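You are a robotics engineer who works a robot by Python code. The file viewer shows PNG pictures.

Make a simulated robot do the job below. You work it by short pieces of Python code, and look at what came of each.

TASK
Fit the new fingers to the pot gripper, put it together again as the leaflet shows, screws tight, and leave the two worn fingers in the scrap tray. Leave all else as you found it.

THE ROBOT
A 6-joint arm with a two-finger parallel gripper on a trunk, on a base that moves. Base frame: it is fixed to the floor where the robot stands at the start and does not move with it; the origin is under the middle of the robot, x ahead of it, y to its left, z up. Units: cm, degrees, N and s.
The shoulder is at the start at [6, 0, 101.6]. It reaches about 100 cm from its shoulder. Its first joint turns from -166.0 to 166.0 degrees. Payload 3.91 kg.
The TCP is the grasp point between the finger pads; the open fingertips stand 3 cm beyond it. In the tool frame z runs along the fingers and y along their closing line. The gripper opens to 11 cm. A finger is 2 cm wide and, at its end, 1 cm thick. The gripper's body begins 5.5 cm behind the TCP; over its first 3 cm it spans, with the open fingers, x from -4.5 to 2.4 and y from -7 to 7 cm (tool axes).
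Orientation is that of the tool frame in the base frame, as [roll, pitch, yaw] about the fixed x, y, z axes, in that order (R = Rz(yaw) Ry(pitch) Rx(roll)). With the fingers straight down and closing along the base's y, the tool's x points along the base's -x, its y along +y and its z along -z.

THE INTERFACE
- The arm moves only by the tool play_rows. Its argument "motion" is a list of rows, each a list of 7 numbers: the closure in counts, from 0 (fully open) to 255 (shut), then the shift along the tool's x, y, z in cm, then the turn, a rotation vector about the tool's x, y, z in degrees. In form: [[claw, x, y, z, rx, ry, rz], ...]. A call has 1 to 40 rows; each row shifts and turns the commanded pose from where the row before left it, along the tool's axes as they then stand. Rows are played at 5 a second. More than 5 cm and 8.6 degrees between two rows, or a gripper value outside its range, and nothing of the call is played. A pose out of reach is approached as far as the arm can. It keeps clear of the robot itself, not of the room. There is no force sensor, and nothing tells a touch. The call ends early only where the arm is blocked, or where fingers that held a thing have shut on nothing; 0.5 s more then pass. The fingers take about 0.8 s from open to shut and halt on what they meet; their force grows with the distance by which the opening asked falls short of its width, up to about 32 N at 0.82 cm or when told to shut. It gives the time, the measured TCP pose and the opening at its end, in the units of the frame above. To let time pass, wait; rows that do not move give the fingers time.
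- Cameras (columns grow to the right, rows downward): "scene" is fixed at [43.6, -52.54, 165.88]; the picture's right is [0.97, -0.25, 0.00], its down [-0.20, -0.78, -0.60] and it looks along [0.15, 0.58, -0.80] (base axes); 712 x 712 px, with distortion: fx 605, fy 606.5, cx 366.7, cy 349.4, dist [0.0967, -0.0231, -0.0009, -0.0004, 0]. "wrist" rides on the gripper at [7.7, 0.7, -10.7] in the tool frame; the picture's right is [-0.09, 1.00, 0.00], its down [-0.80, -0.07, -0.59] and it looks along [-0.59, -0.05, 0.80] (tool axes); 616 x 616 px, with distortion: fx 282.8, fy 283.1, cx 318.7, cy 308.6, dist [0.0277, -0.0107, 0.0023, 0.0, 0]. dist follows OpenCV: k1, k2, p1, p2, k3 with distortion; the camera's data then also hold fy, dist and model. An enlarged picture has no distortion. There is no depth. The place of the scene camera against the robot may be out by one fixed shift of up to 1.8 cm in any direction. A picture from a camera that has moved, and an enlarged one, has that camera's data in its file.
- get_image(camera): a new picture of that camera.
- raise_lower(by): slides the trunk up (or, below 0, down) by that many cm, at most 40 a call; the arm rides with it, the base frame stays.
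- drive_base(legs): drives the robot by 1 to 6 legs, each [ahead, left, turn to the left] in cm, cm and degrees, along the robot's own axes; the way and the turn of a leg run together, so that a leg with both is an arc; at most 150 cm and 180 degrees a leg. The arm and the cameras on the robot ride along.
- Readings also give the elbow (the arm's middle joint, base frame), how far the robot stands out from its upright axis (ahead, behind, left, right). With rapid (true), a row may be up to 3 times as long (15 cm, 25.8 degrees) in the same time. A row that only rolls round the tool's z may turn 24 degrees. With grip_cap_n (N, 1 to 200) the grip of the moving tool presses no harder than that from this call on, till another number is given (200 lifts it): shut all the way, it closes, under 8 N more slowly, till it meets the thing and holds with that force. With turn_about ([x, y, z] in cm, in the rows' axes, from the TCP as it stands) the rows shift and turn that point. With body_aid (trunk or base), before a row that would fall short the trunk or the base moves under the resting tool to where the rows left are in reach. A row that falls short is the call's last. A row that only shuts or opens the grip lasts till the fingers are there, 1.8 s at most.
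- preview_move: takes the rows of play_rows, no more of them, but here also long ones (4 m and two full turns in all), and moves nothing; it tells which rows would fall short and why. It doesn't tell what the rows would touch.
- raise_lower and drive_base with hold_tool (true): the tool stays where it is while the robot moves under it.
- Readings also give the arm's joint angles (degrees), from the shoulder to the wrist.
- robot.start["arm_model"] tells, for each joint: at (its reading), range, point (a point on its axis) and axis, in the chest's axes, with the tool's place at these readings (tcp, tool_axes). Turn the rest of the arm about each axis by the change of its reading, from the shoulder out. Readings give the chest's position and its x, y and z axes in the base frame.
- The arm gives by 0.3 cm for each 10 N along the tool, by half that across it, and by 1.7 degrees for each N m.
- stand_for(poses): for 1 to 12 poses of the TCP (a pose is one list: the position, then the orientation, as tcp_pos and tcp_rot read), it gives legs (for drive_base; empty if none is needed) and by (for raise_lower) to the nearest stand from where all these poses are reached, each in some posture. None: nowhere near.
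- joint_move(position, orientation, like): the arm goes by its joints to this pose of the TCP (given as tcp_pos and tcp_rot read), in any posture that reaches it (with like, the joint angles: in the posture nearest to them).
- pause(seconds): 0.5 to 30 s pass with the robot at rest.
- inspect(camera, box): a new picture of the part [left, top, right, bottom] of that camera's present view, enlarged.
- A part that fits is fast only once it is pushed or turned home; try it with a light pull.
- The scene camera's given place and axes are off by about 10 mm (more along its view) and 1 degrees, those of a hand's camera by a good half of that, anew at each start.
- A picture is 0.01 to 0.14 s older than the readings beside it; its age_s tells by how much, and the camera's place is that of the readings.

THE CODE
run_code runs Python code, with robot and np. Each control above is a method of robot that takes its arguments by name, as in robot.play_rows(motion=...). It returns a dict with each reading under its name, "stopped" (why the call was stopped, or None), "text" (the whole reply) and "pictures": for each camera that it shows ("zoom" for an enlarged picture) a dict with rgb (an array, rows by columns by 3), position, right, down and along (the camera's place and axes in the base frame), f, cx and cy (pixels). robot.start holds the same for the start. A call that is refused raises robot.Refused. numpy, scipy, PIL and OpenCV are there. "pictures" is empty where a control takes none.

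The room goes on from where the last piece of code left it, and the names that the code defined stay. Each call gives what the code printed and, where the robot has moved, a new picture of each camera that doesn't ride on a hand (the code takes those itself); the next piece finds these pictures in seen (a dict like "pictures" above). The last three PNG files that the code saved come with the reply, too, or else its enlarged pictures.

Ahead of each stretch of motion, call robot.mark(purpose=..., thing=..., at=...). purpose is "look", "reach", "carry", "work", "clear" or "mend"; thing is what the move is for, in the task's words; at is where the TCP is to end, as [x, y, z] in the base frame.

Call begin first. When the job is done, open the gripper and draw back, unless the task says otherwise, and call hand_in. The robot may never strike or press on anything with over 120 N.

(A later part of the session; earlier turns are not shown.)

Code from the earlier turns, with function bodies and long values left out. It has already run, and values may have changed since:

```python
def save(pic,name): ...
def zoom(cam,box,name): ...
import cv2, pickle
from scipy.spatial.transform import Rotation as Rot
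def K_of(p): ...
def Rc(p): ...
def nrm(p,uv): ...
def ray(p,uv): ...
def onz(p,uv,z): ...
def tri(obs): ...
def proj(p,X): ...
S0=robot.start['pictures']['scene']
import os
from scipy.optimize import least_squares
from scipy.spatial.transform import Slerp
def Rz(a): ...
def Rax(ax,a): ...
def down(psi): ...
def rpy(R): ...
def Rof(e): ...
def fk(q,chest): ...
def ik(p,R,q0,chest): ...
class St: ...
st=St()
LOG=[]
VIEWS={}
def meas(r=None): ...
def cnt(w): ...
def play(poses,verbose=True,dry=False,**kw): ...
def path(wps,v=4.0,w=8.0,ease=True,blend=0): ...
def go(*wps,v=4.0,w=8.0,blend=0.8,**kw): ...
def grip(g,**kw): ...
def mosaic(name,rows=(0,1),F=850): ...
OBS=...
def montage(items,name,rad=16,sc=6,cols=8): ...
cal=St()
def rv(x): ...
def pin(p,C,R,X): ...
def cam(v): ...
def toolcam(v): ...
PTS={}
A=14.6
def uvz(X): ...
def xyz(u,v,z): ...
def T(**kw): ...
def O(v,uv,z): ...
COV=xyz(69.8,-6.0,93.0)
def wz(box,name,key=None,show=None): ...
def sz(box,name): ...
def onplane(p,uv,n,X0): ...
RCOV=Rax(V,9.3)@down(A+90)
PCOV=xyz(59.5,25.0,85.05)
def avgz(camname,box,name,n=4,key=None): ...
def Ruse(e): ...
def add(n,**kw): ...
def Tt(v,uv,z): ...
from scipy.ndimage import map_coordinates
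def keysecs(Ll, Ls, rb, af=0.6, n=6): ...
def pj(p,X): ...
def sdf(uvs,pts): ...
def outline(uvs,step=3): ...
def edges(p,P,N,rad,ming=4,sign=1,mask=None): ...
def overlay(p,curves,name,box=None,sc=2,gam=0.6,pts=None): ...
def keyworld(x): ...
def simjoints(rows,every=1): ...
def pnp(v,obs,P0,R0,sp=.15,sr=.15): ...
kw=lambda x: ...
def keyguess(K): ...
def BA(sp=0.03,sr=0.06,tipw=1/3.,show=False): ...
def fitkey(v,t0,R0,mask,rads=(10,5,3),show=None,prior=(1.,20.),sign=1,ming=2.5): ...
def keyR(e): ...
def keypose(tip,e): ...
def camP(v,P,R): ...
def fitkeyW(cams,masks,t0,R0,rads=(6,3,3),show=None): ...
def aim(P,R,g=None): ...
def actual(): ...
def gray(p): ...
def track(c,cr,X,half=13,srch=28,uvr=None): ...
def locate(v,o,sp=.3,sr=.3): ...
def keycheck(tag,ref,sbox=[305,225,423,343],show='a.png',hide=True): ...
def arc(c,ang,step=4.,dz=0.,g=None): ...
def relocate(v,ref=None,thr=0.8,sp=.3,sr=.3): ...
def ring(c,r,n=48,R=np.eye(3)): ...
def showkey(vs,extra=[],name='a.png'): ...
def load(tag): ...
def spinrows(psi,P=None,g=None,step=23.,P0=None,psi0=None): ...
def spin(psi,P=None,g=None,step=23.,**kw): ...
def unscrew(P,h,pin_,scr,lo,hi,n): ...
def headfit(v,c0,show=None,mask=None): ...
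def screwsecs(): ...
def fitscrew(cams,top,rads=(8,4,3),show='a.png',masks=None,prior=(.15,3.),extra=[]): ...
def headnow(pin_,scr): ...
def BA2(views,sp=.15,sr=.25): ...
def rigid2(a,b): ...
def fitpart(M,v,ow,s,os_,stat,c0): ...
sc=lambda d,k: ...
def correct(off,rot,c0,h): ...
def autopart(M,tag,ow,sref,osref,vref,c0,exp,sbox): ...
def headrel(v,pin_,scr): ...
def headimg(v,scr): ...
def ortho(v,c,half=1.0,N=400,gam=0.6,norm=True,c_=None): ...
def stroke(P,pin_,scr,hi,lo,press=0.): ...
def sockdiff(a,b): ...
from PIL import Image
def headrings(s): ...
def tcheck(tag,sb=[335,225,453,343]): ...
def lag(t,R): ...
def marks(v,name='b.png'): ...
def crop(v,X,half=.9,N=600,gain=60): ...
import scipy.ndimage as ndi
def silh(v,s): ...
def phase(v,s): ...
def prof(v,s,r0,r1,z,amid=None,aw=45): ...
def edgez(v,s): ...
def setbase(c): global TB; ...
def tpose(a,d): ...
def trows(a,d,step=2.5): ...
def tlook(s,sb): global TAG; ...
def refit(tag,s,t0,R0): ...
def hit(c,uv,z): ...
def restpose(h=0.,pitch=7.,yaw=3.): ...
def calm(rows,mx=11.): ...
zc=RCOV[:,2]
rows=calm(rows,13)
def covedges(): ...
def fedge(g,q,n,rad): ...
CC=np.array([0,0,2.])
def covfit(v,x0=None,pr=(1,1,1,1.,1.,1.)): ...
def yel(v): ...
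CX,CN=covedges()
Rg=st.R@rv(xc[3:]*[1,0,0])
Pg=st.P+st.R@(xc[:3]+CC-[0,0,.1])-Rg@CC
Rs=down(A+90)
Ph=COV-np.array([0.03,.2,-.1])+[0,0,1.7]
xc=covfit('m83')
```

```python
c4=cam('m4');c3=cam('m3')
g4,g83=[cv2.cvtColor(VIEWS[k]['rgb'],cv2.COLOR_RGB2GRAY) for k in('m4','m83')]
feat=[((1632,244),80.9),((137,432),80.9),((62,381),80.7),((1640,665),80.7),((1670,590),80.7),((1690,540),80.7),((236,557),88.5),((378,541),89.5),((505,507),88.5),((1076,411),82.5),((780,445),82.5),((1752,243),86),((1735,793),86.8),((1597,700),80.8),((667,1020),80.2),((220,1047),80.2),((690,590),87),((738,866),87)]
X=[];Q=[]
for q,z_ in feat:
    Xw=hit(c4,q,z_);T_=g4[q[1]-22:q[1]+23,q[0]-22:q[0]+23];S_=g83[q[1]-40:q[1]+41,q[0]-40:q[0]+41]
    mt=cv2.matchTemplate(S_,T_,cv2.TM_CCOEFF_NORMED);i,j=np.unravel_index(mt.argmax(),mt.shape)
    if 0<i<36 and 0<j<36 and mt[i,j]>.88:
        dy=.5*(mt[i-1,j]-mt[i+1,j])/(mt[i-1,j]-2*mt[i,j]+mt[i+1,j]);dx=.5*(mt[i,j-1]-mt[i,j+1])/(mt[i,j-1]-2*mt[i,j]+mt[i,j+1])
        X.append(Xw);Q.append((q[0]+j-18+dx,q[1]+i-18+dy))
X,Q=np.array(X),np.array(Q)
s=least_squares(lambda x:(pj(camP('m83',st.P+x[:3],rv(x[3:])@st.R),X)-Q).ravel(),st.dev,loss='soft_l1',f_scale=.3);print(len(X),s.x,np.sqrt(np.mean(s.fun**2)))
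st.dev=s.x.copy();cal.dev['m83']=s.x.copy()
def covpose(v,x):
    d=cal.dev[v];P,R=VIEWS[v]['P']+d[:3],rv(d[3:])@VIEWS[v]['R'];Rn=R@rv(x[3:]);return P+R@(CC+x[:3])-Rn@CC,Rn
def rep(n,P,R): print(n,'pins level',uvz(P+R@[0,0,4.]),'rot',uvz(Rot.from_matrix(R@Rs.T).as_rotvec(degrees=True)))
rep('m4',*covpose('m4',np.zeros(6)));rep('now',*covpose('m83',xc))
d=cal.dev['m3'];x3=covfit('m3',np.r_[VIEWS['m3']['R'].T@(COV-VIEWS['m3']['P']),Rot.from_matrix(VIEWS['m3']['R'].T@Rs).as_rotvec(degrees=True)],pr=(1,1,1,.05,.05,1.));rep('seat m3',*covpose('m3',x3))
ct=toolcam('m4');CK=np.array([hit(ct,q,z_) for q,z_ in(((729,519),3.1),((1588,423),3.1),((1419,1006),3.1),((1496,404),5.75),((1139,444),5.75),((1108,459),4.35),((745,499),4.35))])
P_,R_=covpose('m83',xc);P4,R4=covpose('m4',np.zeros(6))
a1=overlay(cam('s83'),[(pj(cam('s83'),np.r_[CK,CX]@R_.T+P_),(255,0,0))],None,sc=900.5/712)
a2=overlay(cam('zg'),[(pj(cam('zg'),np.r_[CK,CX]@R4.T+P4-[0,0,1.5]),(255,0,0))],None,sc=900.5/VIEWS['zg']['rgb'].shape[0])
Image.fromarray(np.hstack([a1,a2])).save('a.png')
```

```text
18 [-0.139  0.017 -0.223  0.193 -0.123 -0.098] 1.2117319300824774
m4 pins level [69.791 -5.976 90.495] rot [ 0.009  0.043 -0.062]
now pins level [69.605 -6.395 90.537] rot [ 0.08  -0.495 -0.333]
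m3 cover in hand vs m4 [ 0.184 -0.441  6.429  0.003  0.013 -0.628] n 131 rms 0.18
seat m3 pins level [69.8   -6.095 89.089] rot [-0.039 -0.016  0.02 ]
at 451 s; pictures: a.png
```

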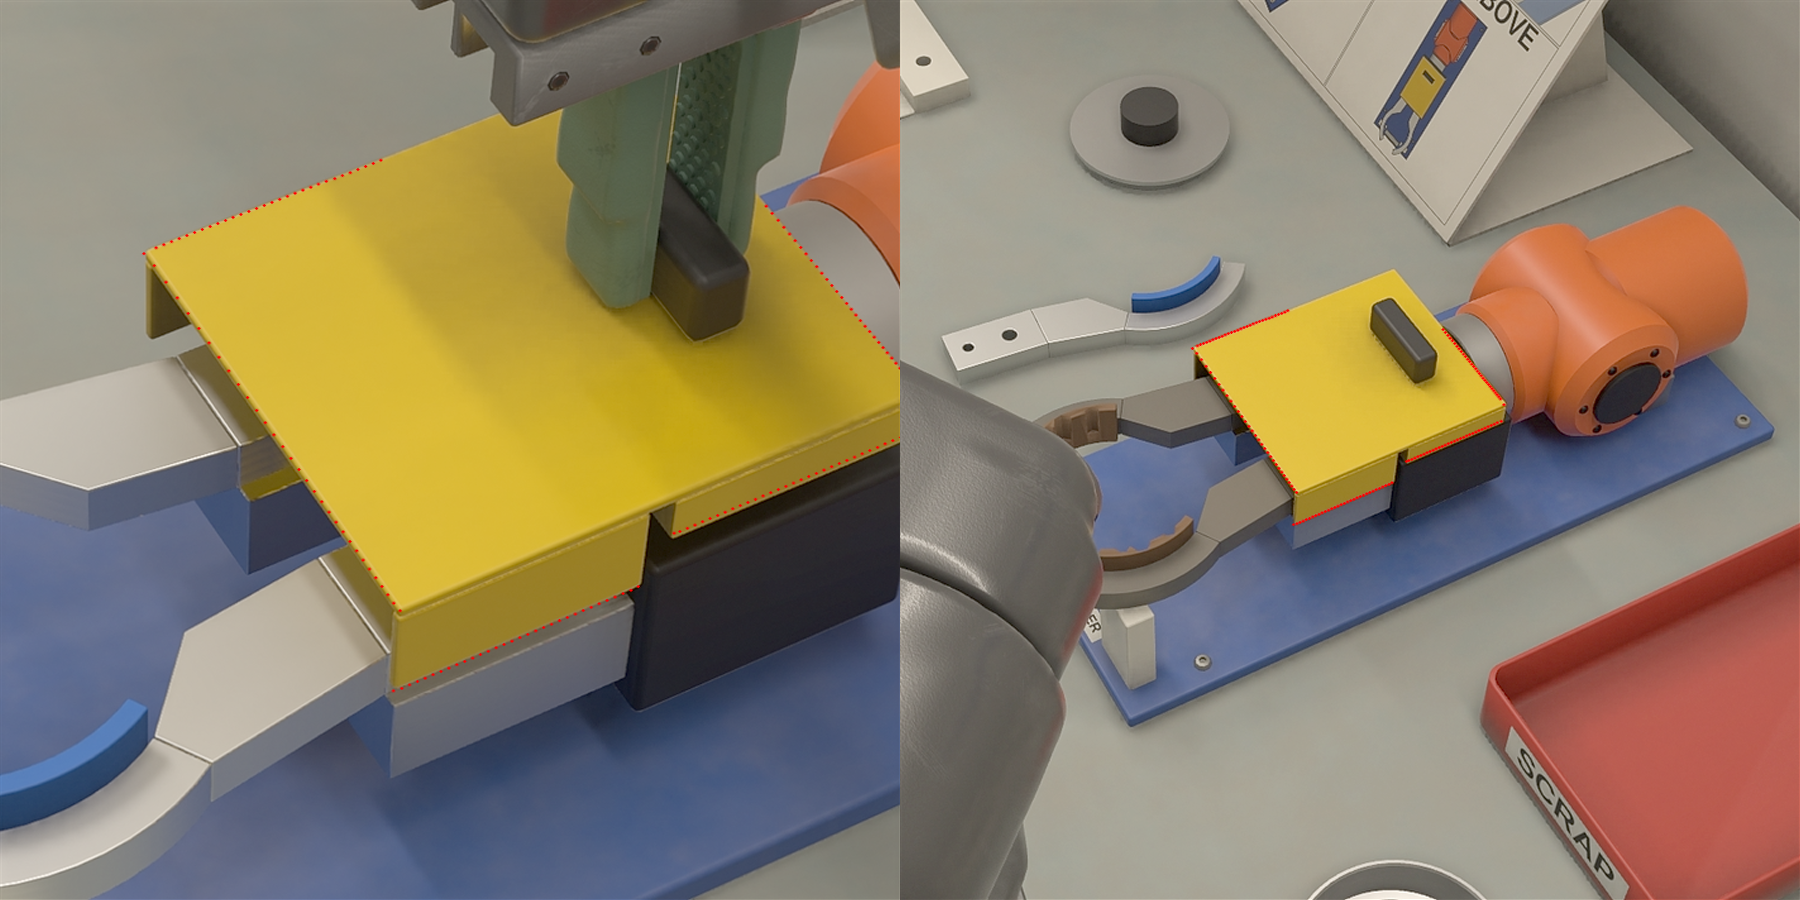

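```python
def hand4(v):
    gn=cv2.cvtColor(VIEWS[v]['rgb'],cv2.COLOR_RGB2GRAY);c=camP(v,*actual());X=[];Q=[]
    for q,z_ in feat:
        Xw=hit(c4,q,z_);p=pj(c,Xw).round().astype(int)
        if not(41<p[0]<1805 and 41<p[1]<1200): continue
        mt=cv2.matchTemplate(gn[p[1]-40:p[1]+41,p[0]-40:p[0]+41],g4[q[1]-22:q[1]+23,q[0]-22:q[0]+23],cv2.TM_CCOEFF_NORMED);i,j=np.unravel_index(mt.argmax(),mt.shape)
        if 0<i<36 and 0<j<36 and mt[i,j]>.8:
            dy=.5*(mt[i-1,j]-mt[i+1,j])/(mt[i-1,j]-2*mt[i,j]+mt[i+1,j]);dx=.5*(mt[i,j-1]-mt[i,j+1])/(mt[i,j-1]-2*mt[i,j]+mt[i,j+1])
            X.append(Xw);Q.append((p[0]+j-18+dx,p[1]+i-18+dy))
    X,Q=np.array(X),np.array(Q)
    s=least_squares(lambda x:(pj(camP(v,st.P+x[:3],rv(x[3:])@st.R),X)-Q).ravel(),st.dev,loss='soft_l1',f_scale=.3);print('hand',len(X),s.x,np.median(abs(s.fun)).round(2))
    st.dev=s.x.copy();cal.dev[v]=s.x.copy()
def covlook(tag):
    global xc
    mosaic('m'+tag);hand4('m'+tag);xc=covfit('m'+tag,xc);rep('now',*covpose('m'+tag,xc))
    avgz('scene',[355,240,473,358],'s'+tag,3);overlay(VIEWS['s'+tag],[],'a.png',sc=1.3)
p=st.P+xyz(.2,.38,-.45);Rn=rv(xyz(0,.4,.33))@st.R
robot.mark(purpose='carry',thing='cover',at=[float(a) for a in p-[0,0,1.05]])
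go((p,Rn,None),v=.4)
covlook('84')
```

```text
t 451.7 cmd [69.126 12.006 94.35 ] err [-0.416  0.184 -0.24 ] rot [ 0.173 -0.264  0.07 ] w 1.35 q [-8.9, 42.7, 0.0, 76.6, 0.1, 60.7, -96.0] chest 101.53  
hand 17 [-0.138  0.068 -0.243  0.401 -0.414  0.065] 0.3
m84 cover in hand vs m4 [0.275 0.017 0.027 0.449 0.027 0.253] n 144 rms 0.24
now pins level [69.812 -5.962 90.079] rot [ 0.258 -0.55   0.141]
at 452 s; pictures: scene, m84.png, a.png
```

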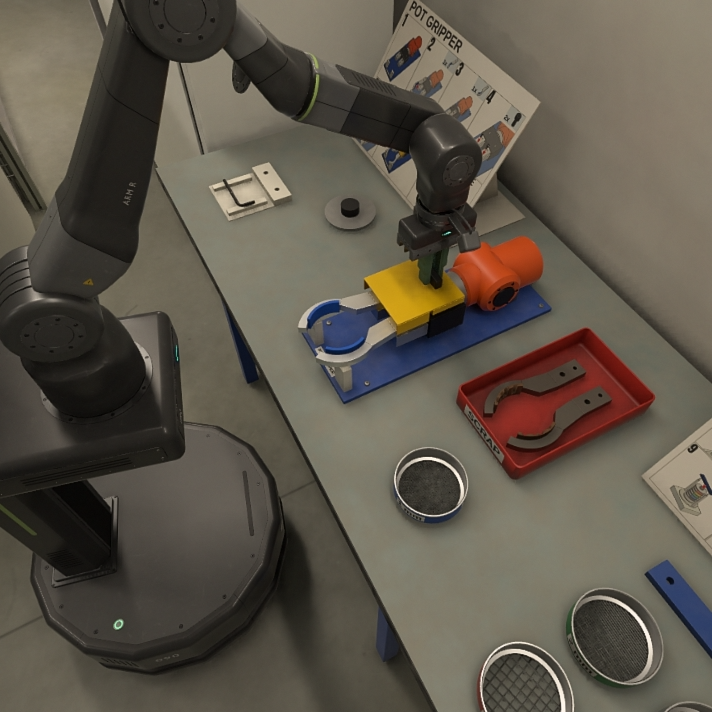

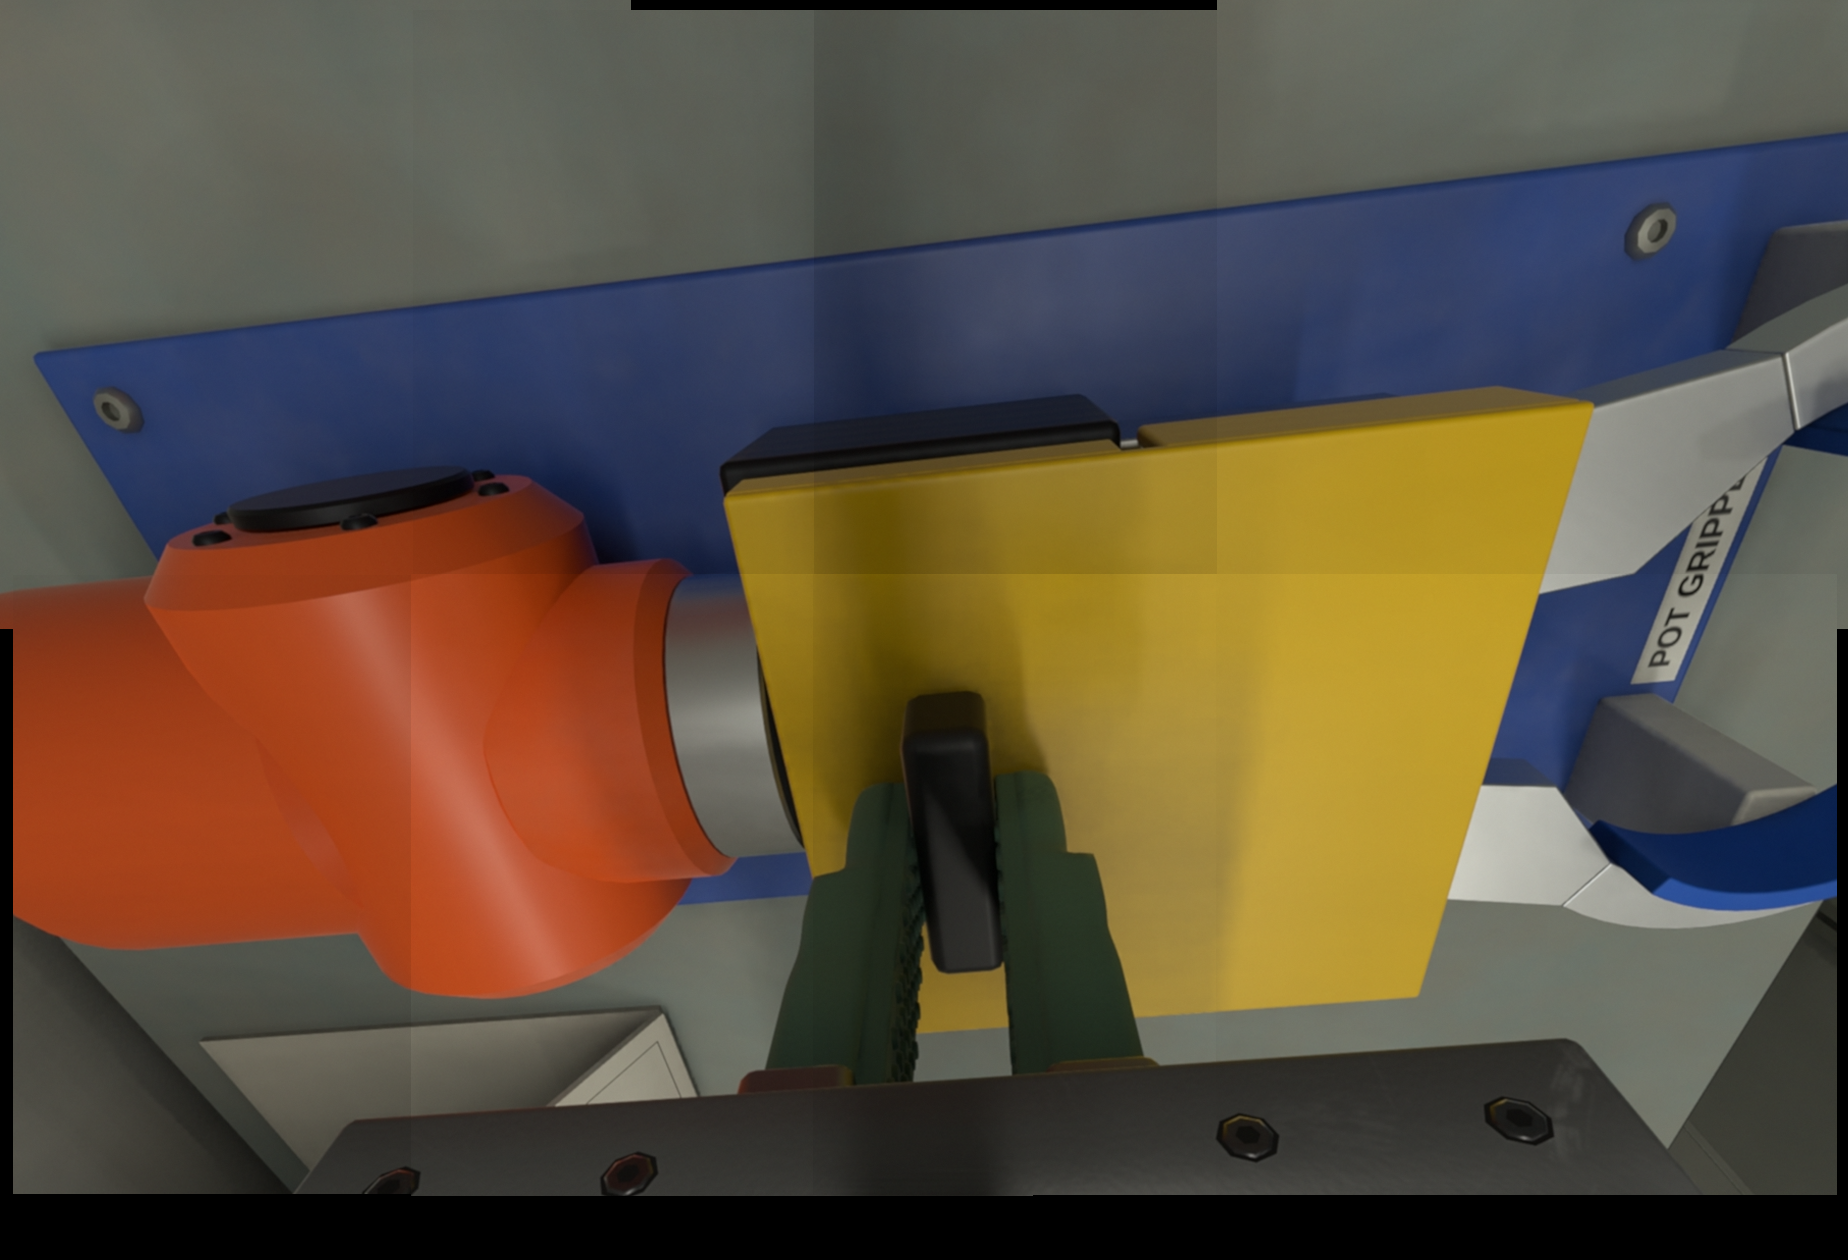

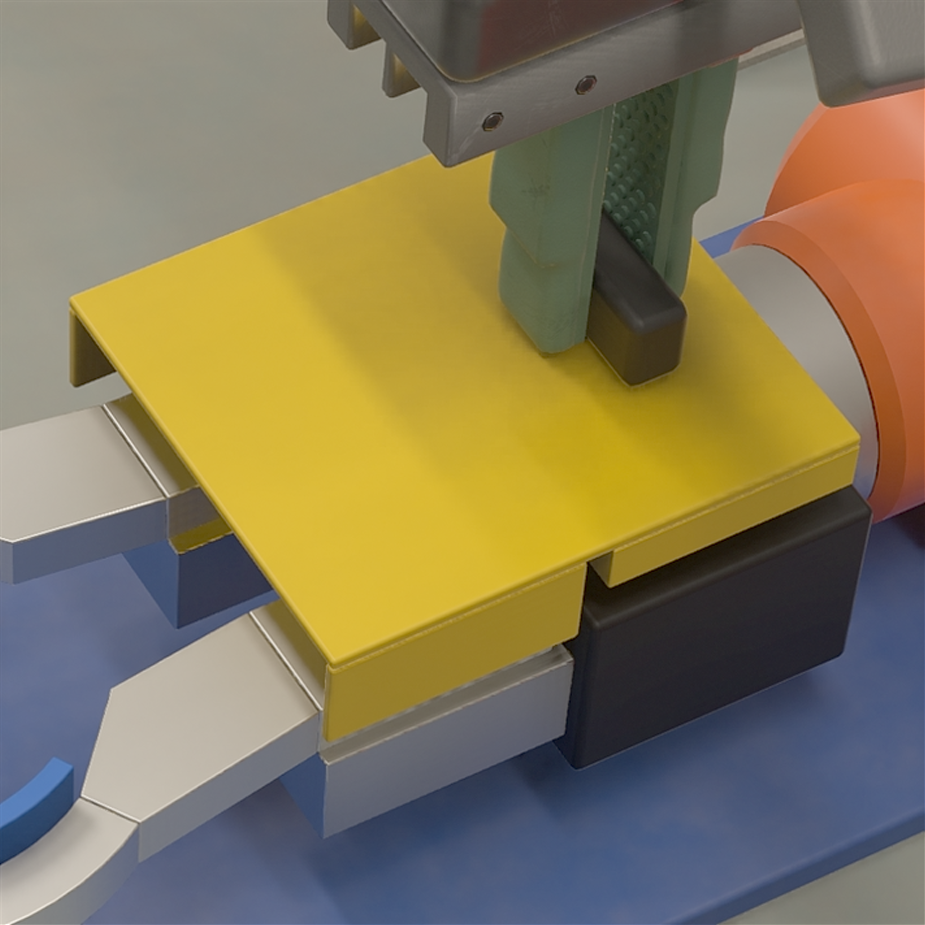

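```python
p=st.P+xyz(-.01,-.03,0);Rn=rv(xyz(-.15,.3,-.1))@st.R
robot.mark(purpose='carry',thing='cover',at=[float(a) for a in p-[0,0,1.12]])
play([(p-[0,0,h],Rn,255) for h in(.12,.28,.45,.62,.8,.95,1.06,1.12)])
covlook('85')
```

```text
t 453.5 cmd [69.124 11.975 93.23 ] err [-0.204  0.165  0.07 ] rot [-0.045 -0.426 -0.029] w 1.35 q [-9.0, 43.5, 0.0, 76.8, -0.3, 60.0, -95.6] chest 101.54  
hand 15 [-0.127  0.029 -0.011  0.166 -0.313  0.109] 0.32
m85 cover in hand vs m4 [0.276 0.011 0.032 0.387 0.035 0.255] n 150 rms 0.23
now pins level [69.774 -6.058 89.188] rot [-0.103 -0.031  0.083]
at 454 s; pictures: scene, m85.png, a.png
```

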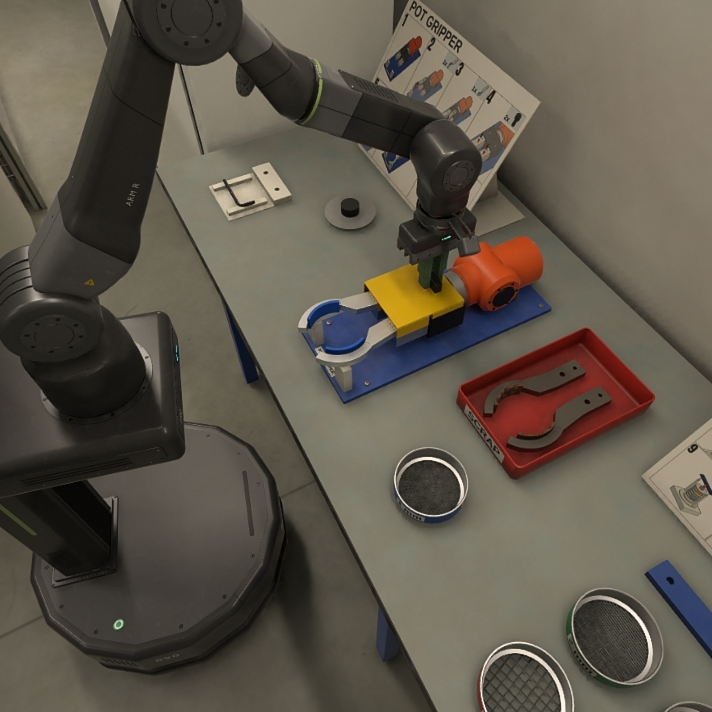

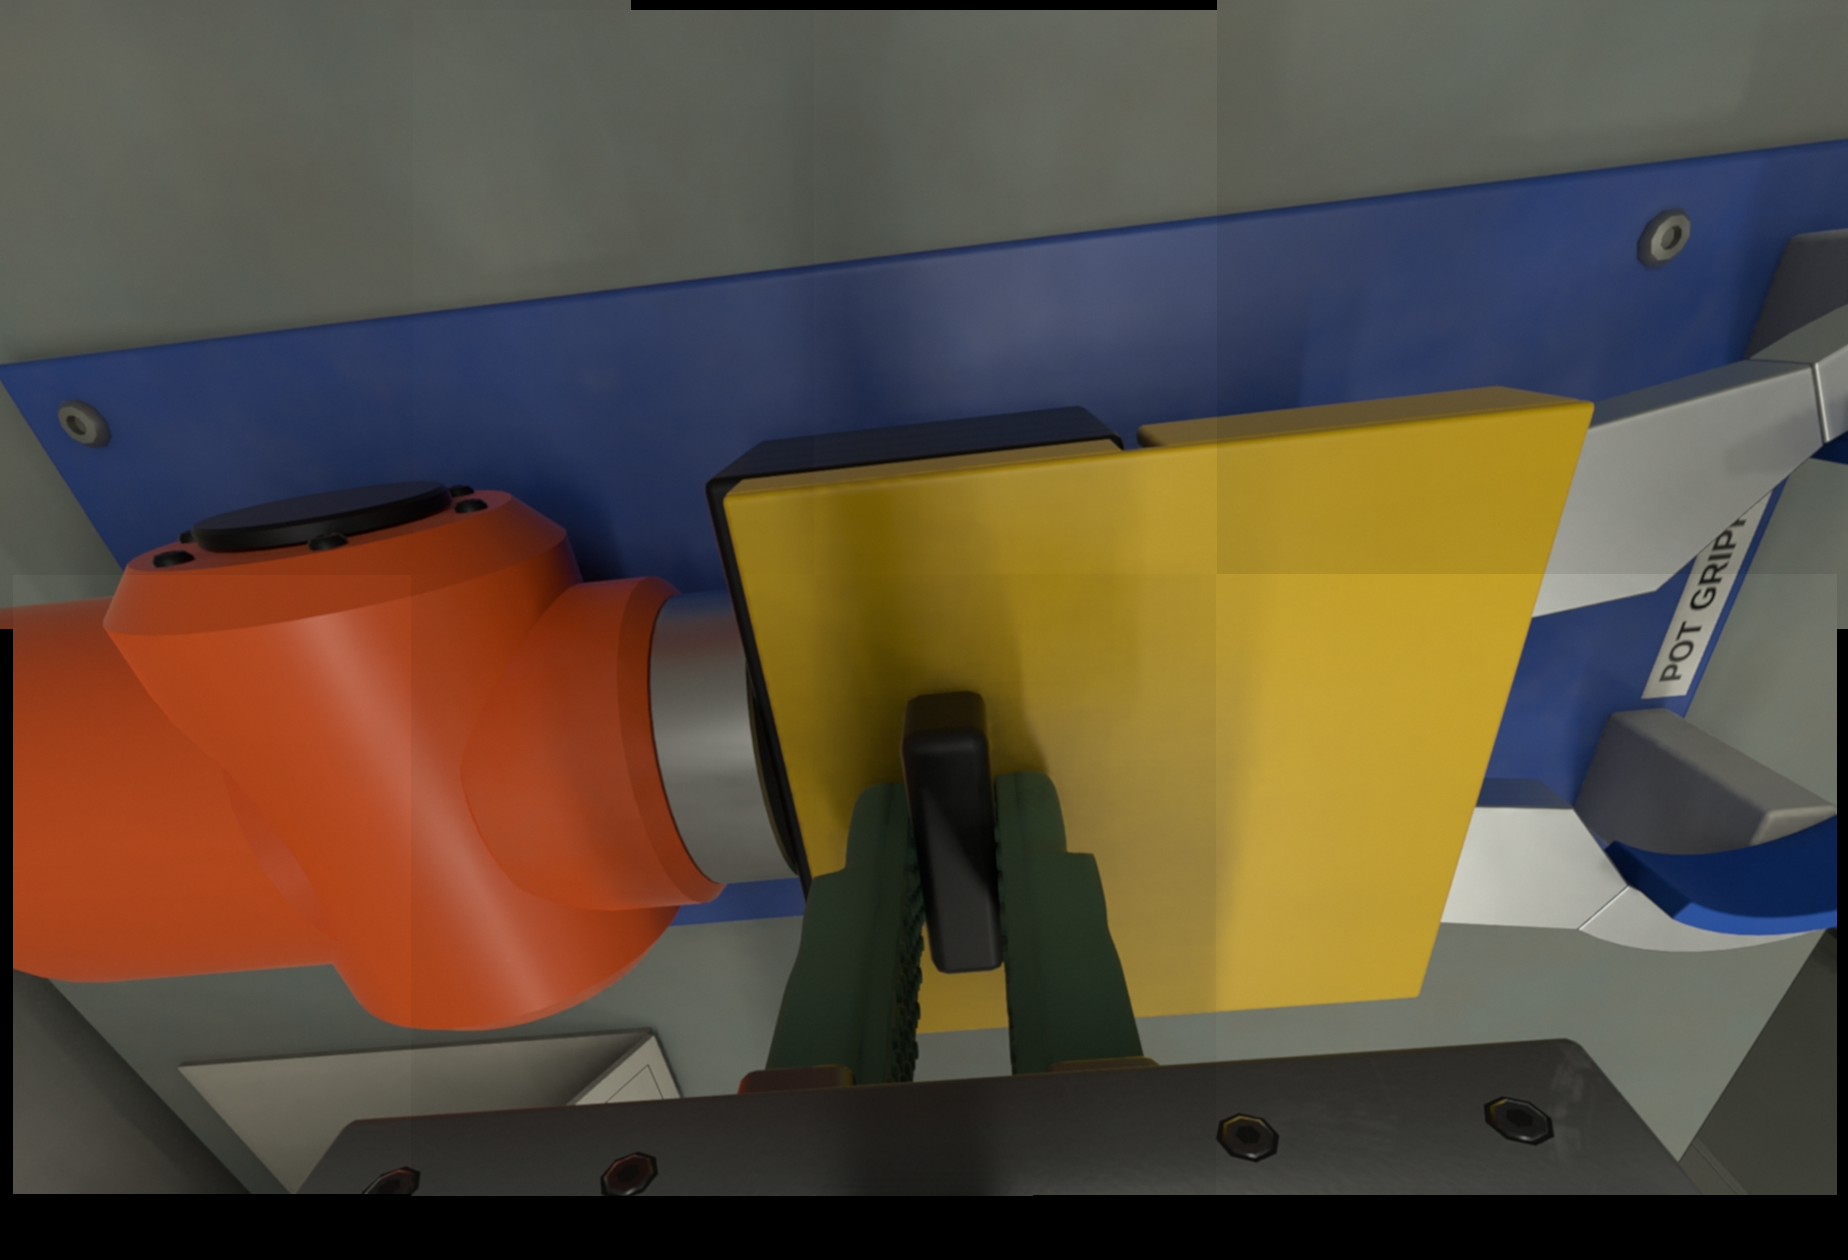

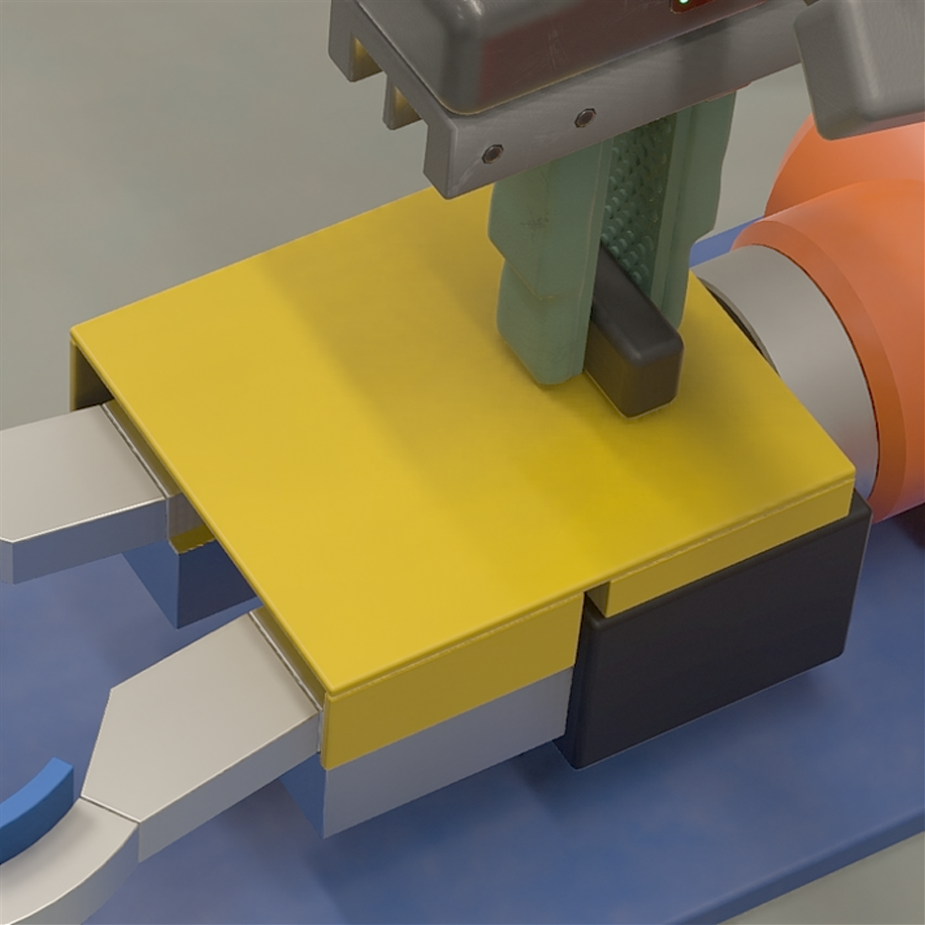

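```python
p=st.P.copy()
robot.mark(purpose='work',thing='cover',at=[float(a) for a in p-[0,0,.8]])
play([(p-[0,0,h],st.R,255) for h in(.2,.4,.6,.75,.8)])
covlook('86');os.remove('m86.png')
def shift(va,vb,box):
    a,b=[gray(VIEWS[k]).astype(np.float32) for k in(va,vb)];x0,y0,x1,y1=box
    W=np.array([[1,0,x0],[0,1,y0]],np.float32);mt=cv2.matchTemplate(b[y0-15:y1+15,x0-15:x1+15],a[y0:y1,x0:x1],cv2.TM_CCOEFF_NORMED);i,j=np.unravel_index(mt.argmax(),mt.shape);W[:,2]+=[j-15,i-15]
    cc,W=cv2.findTransformECC(a[y0:y1,x0:x1].copy(),b,W,cv2.MOTION_TRANSLATION);return (W[:,2]-[x0,y0]).round(2)
c=cam('s85');print('px per cm',pj(c,xyz(70,-8,90))-pj(c,xyz(70,-8,91)),shift('s85','s86',[470,270,535,330]))
```

```text
t 454.6 cmd [69.124 11.975 92.43 ] err [-0.194  0.015  0.62 ] rot [ 0.148 -0.375 -0.03 ] w 1.35 q [-8.9, 43.8, 0.0, 76.6, -0.2, 59.8, -95.8] chest 101.64  
hand 10 [-0.117 -0.052  0.637  0.526 -0.426  0.079] 0.32
m86 cover in hand vs m4 [ 0.276  0.011  0.033  0.402 -0.038  0.259] n 150 rms 0.25
now pins level [69.778 -6.114 89.033] rot [ 0.29  -0.246  0.05 ]
px per cm [-3.609 24.73 ] [1.25 3.58]
at 455 s; pictures: scene, a.png
```

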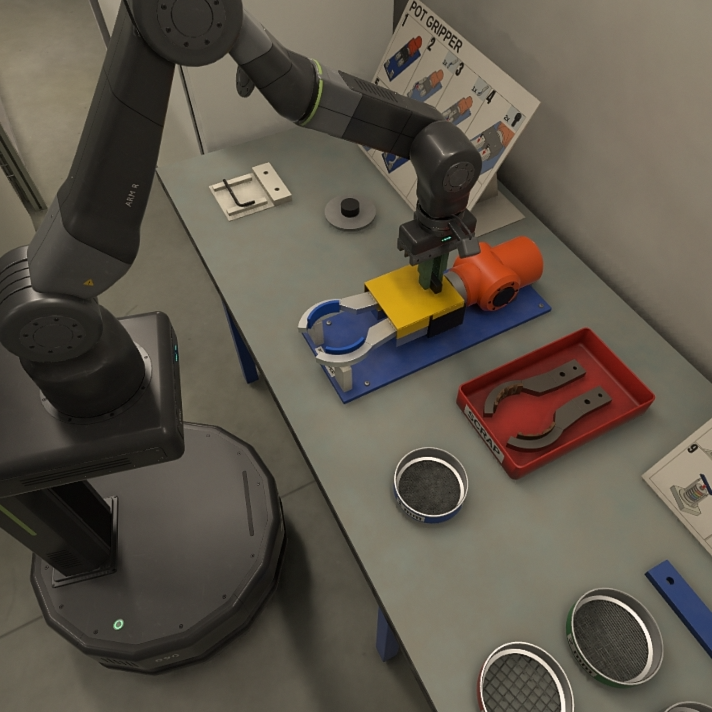

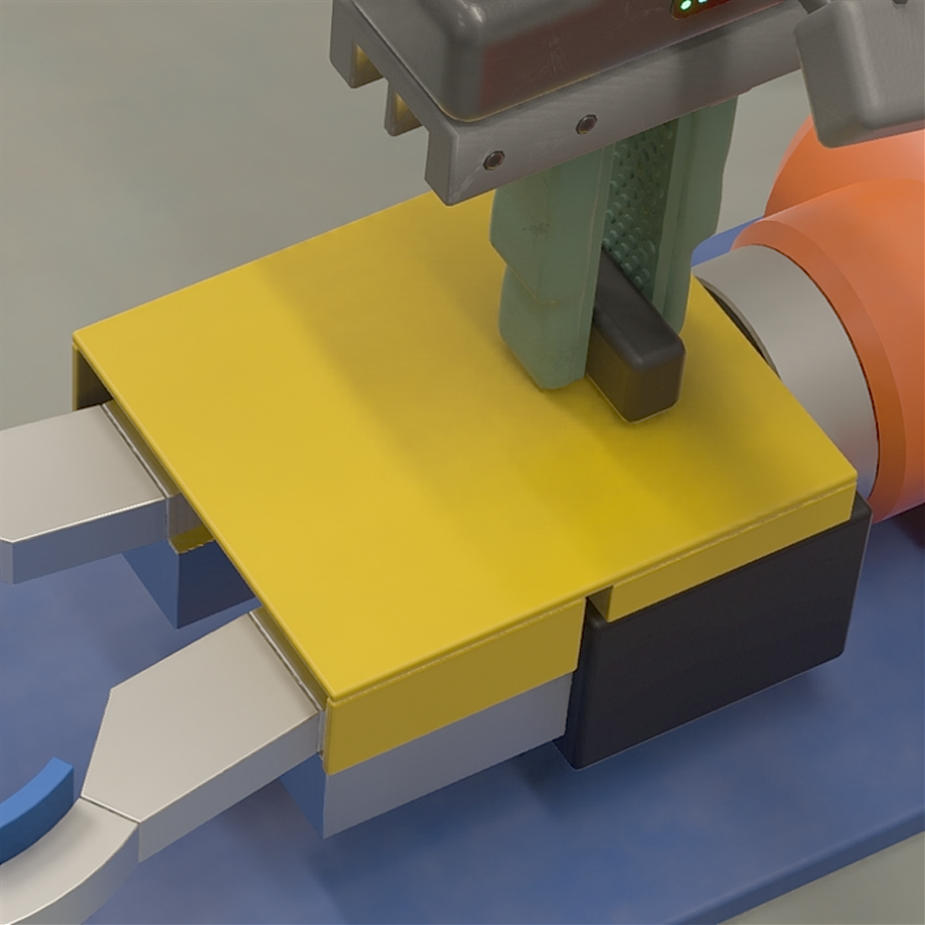

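```python
p=st.P.copy()
robot.mark(purpose='work',thing='cover',at=[float(a) for a in p+[0,0,.93]])
play([(p+[0,0,h],st.R,255) for h in(.25,.55,.75,.87,.93)])
covlook('87');os.remove('m87.png');print(shift('s86','s87',[470,270,535,330]),shift('s86','s87',[235,520,275,570]))
def same(ref,new,name,box=None,sc=2):
    a,b=VIEWS[ref],VIEWS[new];k=b['f']/a['f'];M=np.array([[k,0,b['cx']-k*a['cx']],[0,k,b['cy']-k*a['cy']]]);h,w=b['rgb'].shape[:2]
    ga=cv2.warpAffine(gray(a).astype(np.float32),M,(w,h),flags=cv2.INTER_CUBIC);gb=cv2.GaussianBlur(gray(b).astype(np.float32),(0,0),max(.3,.4*k));ga*=np.median(gb)/np.median(ga[ga>0])
    VIEWS['_w']=dict(rgb=np.dstack([ga]*3),fl=np.dstack([ga]*3))
    Image.fromarray(np.clip(np.dstack([ga,gb,gb]),0,255).astype(np.uint8)).resize((int(w*sc),int(h*sc))).save(name)
same('zg','s87','b.png',sc=1.5)
for n,b in(('handle',[490,270,535,330]),('cornerFR',[256,520,300,600]),('cornerFL',[30,230,90,290]),('notch',[440,430,490,485]),('black (fixed)',[415,560,475,610]),('black2 (fixed)',[620,480,680,530])): print(n,shift('_w','s87',b))
```

```text
t 455.7 cmd [69.124 11.975 93.36 ] err [-0.194  0.015 -0.31 ] rot [ 0.148 -0.375 -0.03 ] w 1.35 q [-8.9, 43.5, 0.0, 76.9, -0.2, 59.8, -95.8] chest 101.56  
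hand 6 [-0.095  0.003 -0.164  0.16  -0.41   0.114] 0.45
m87 cover in hand vs m4 [ 0.277  0.011  0.031  0.436 -0.058  0.25 ] n 150 rms 0.24
now pins level [69.806 -6.091 89.166] rot [-0.04  -0.172  0.093]
[ 0.04 -0.05] [ 0.04 -0.03]
handle [ 1.06 -1.89]
cornerFR [14.53 -4.97]
cornerFL [ 0.69 -0.06]
notch [0.46 0.65]
black (fixed) [0.84 0.14]
black2 (fixed) [0.18 0.67]
at 456 s; pictures: scene, a.png, b.png
```

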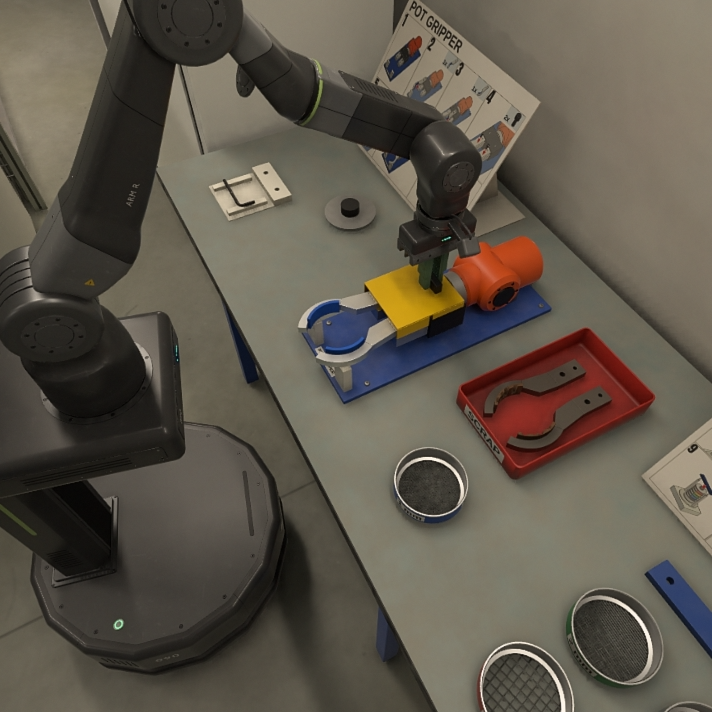

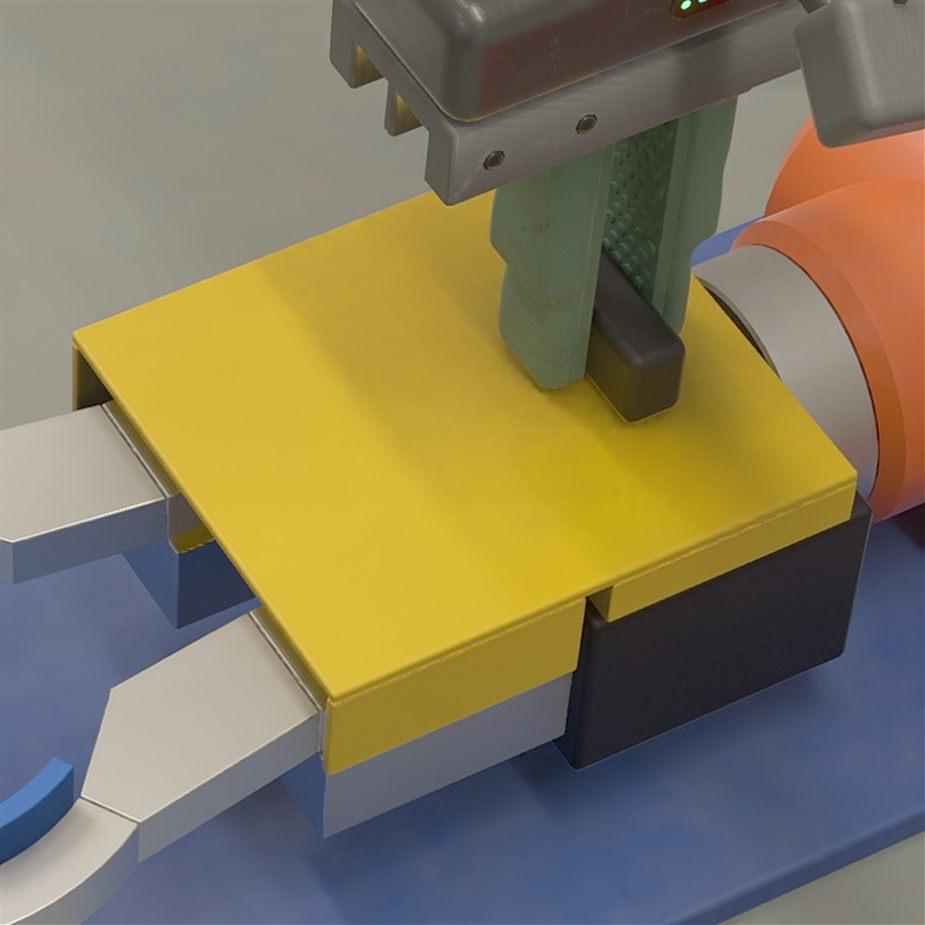

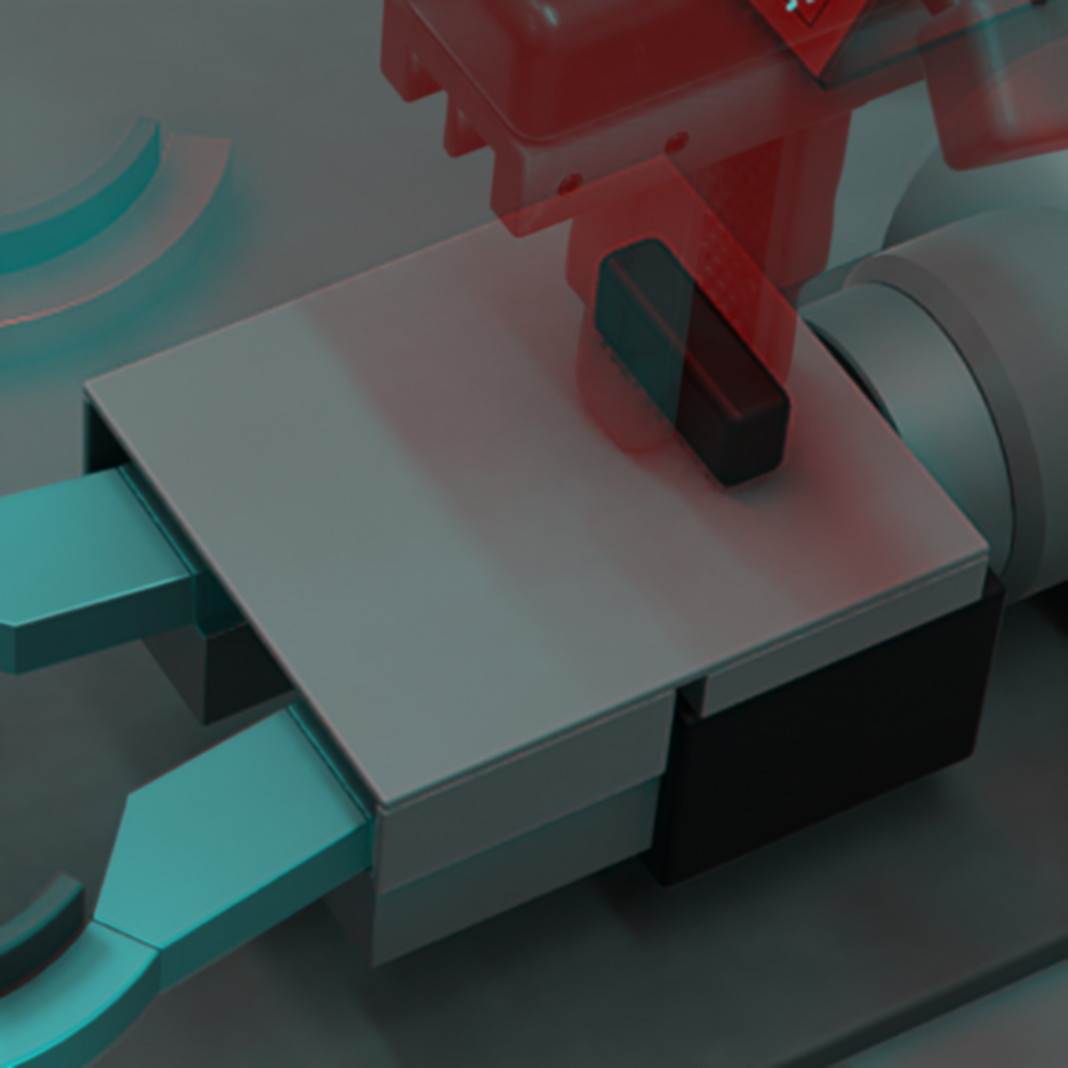

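```python
robot.mark(purpose='work',thing='cover',at=[float(a) for a in st.P+[0,0,.11]])
play([(st.P+[0,0,.06],st.R,255),(st.P+[0,0,.11],st.R,255)])
avgz('scene',[355,240,473,358],'s88',3);print(shift('s86','s88',[470,270,535,330]),shift('s86','s88',[235,520,275,570]))
```

```text
t 456.2 cmd [69.124 11.975 93.47 ] err [-0.194  0.015 -0.42 ] rot [ 0.148 -0.375 -0.03 ] w 1.35 q [-8.9, 43.5, 0.0, 76.9, -0.2, 59.7, -95.8] chest 101.56  
[ 0.06 -0.06] [ 0.02 -0.01]
at 456 s; pictures: scene, 1396_zoom.png, 1397_zoom.png, 1398_zoom.png
```

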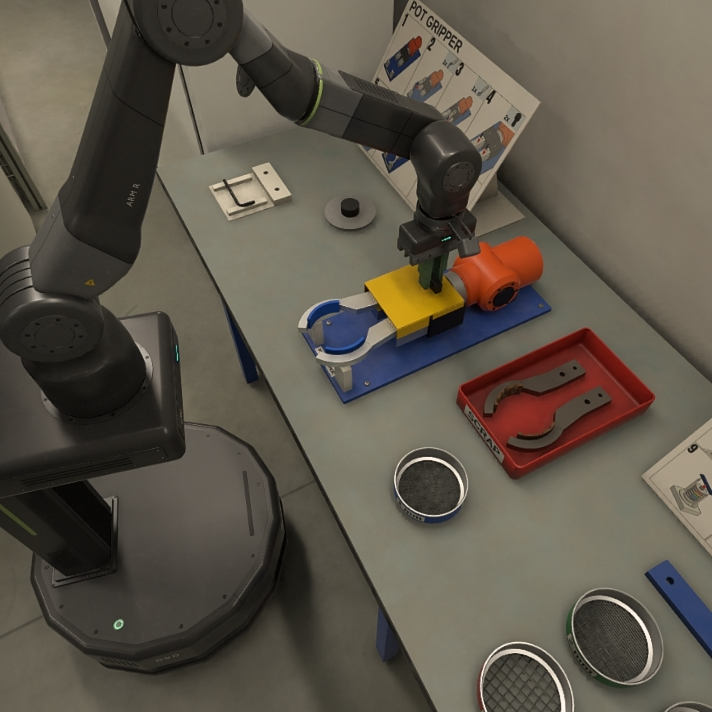

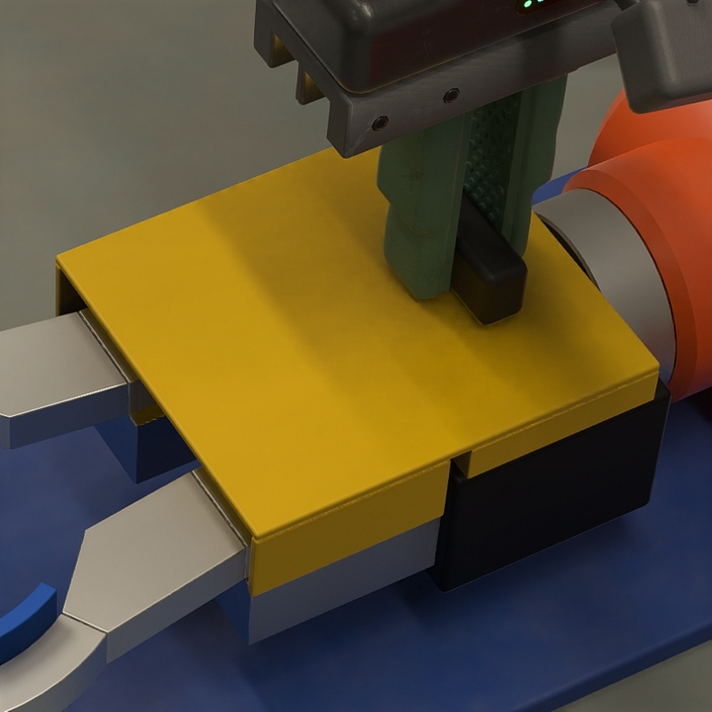

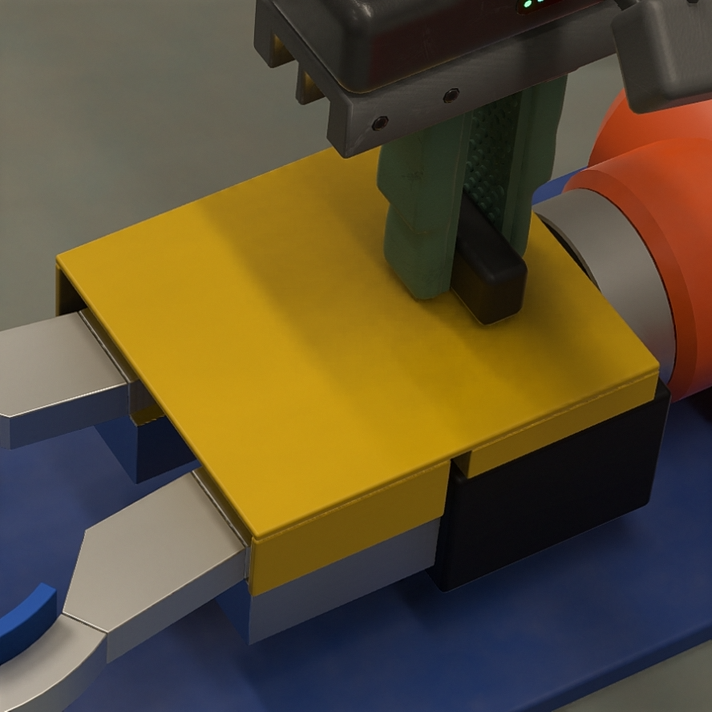

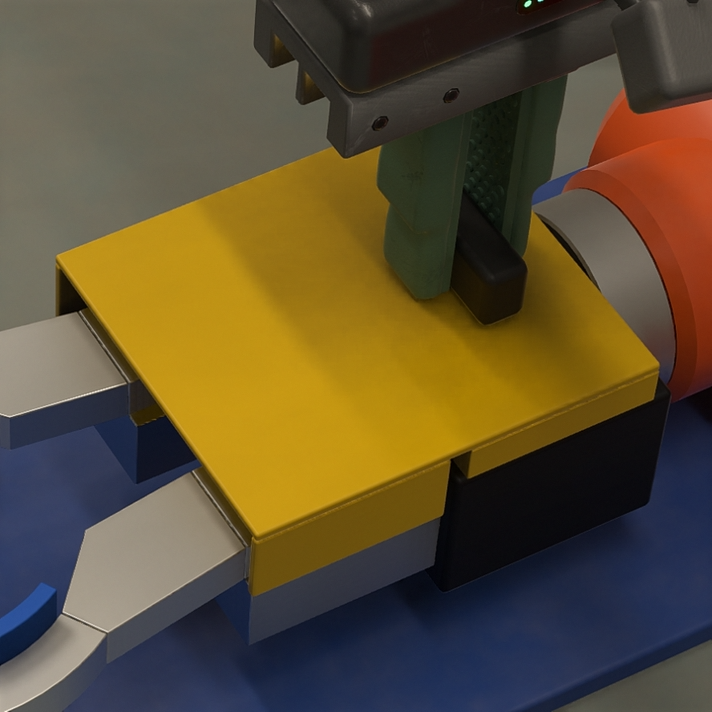

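```python
Pe=xyz(62,0,112)
robot.mark(purpose='clear',thing='cover',at=[float(a) for a in Pe])
play([(st.P-[0,0,.15],st.R,cnt(3.2)),(st.P-[0,0,.15],st.R,cnt(3.2))])
go((st.P+[0,0,5],None,cnt(5)),(Pe,None,0),v=2.5,blend=.9)
avgz('scene',[355,240,473,358],'s89',3);print(shift('s86','s89',[235,520,275,570]),shift('s86','s89',[440,430,490,485]))
Sn=robot.get_image(camera='scene')['pictures']['scene']
Image.fromarray(np.hstack([S0['rgb'],Sn['rgb']])).resize((1850,925)).save('a.png')
z1=avgz('scene',[285,170,560,445],'e1',2);z2=avgz('scene',[450,300,660,510],'e2',2);z3=avgz('scene',[180,135,298,253],'e3',2)
Image.fromarray(np.hstack([z1['rgb'],z2['rgb'],z3['rgb']])).save('b.png')
m=mosaic('m89')
```

```text
t 457.2 cmd [69.124 11.975 93.32 ] err [-0.214  0.185 -0.11 ] rot [ 0.168 -0.06  -0.03 ] w 3.23 q [-9.0, 43.7, 0.0, 76.7, -0.1, 60.1, -95.7] chest 101.57  
t 459.9 cmd [ 59.998  15.628 112.   ] err [-0.478  0.112 -0.41 ] rot [ 0.092  0.23  -0.131] w 10.75 q [-15.1, 21.6, 0.0, 78.4, 0.0, 80.7, -89.6] chest 101.54  
[-0.11  0.01] [-0.03 -0.12]
at 460 s; pictures: scene, a.png, m89.png
```

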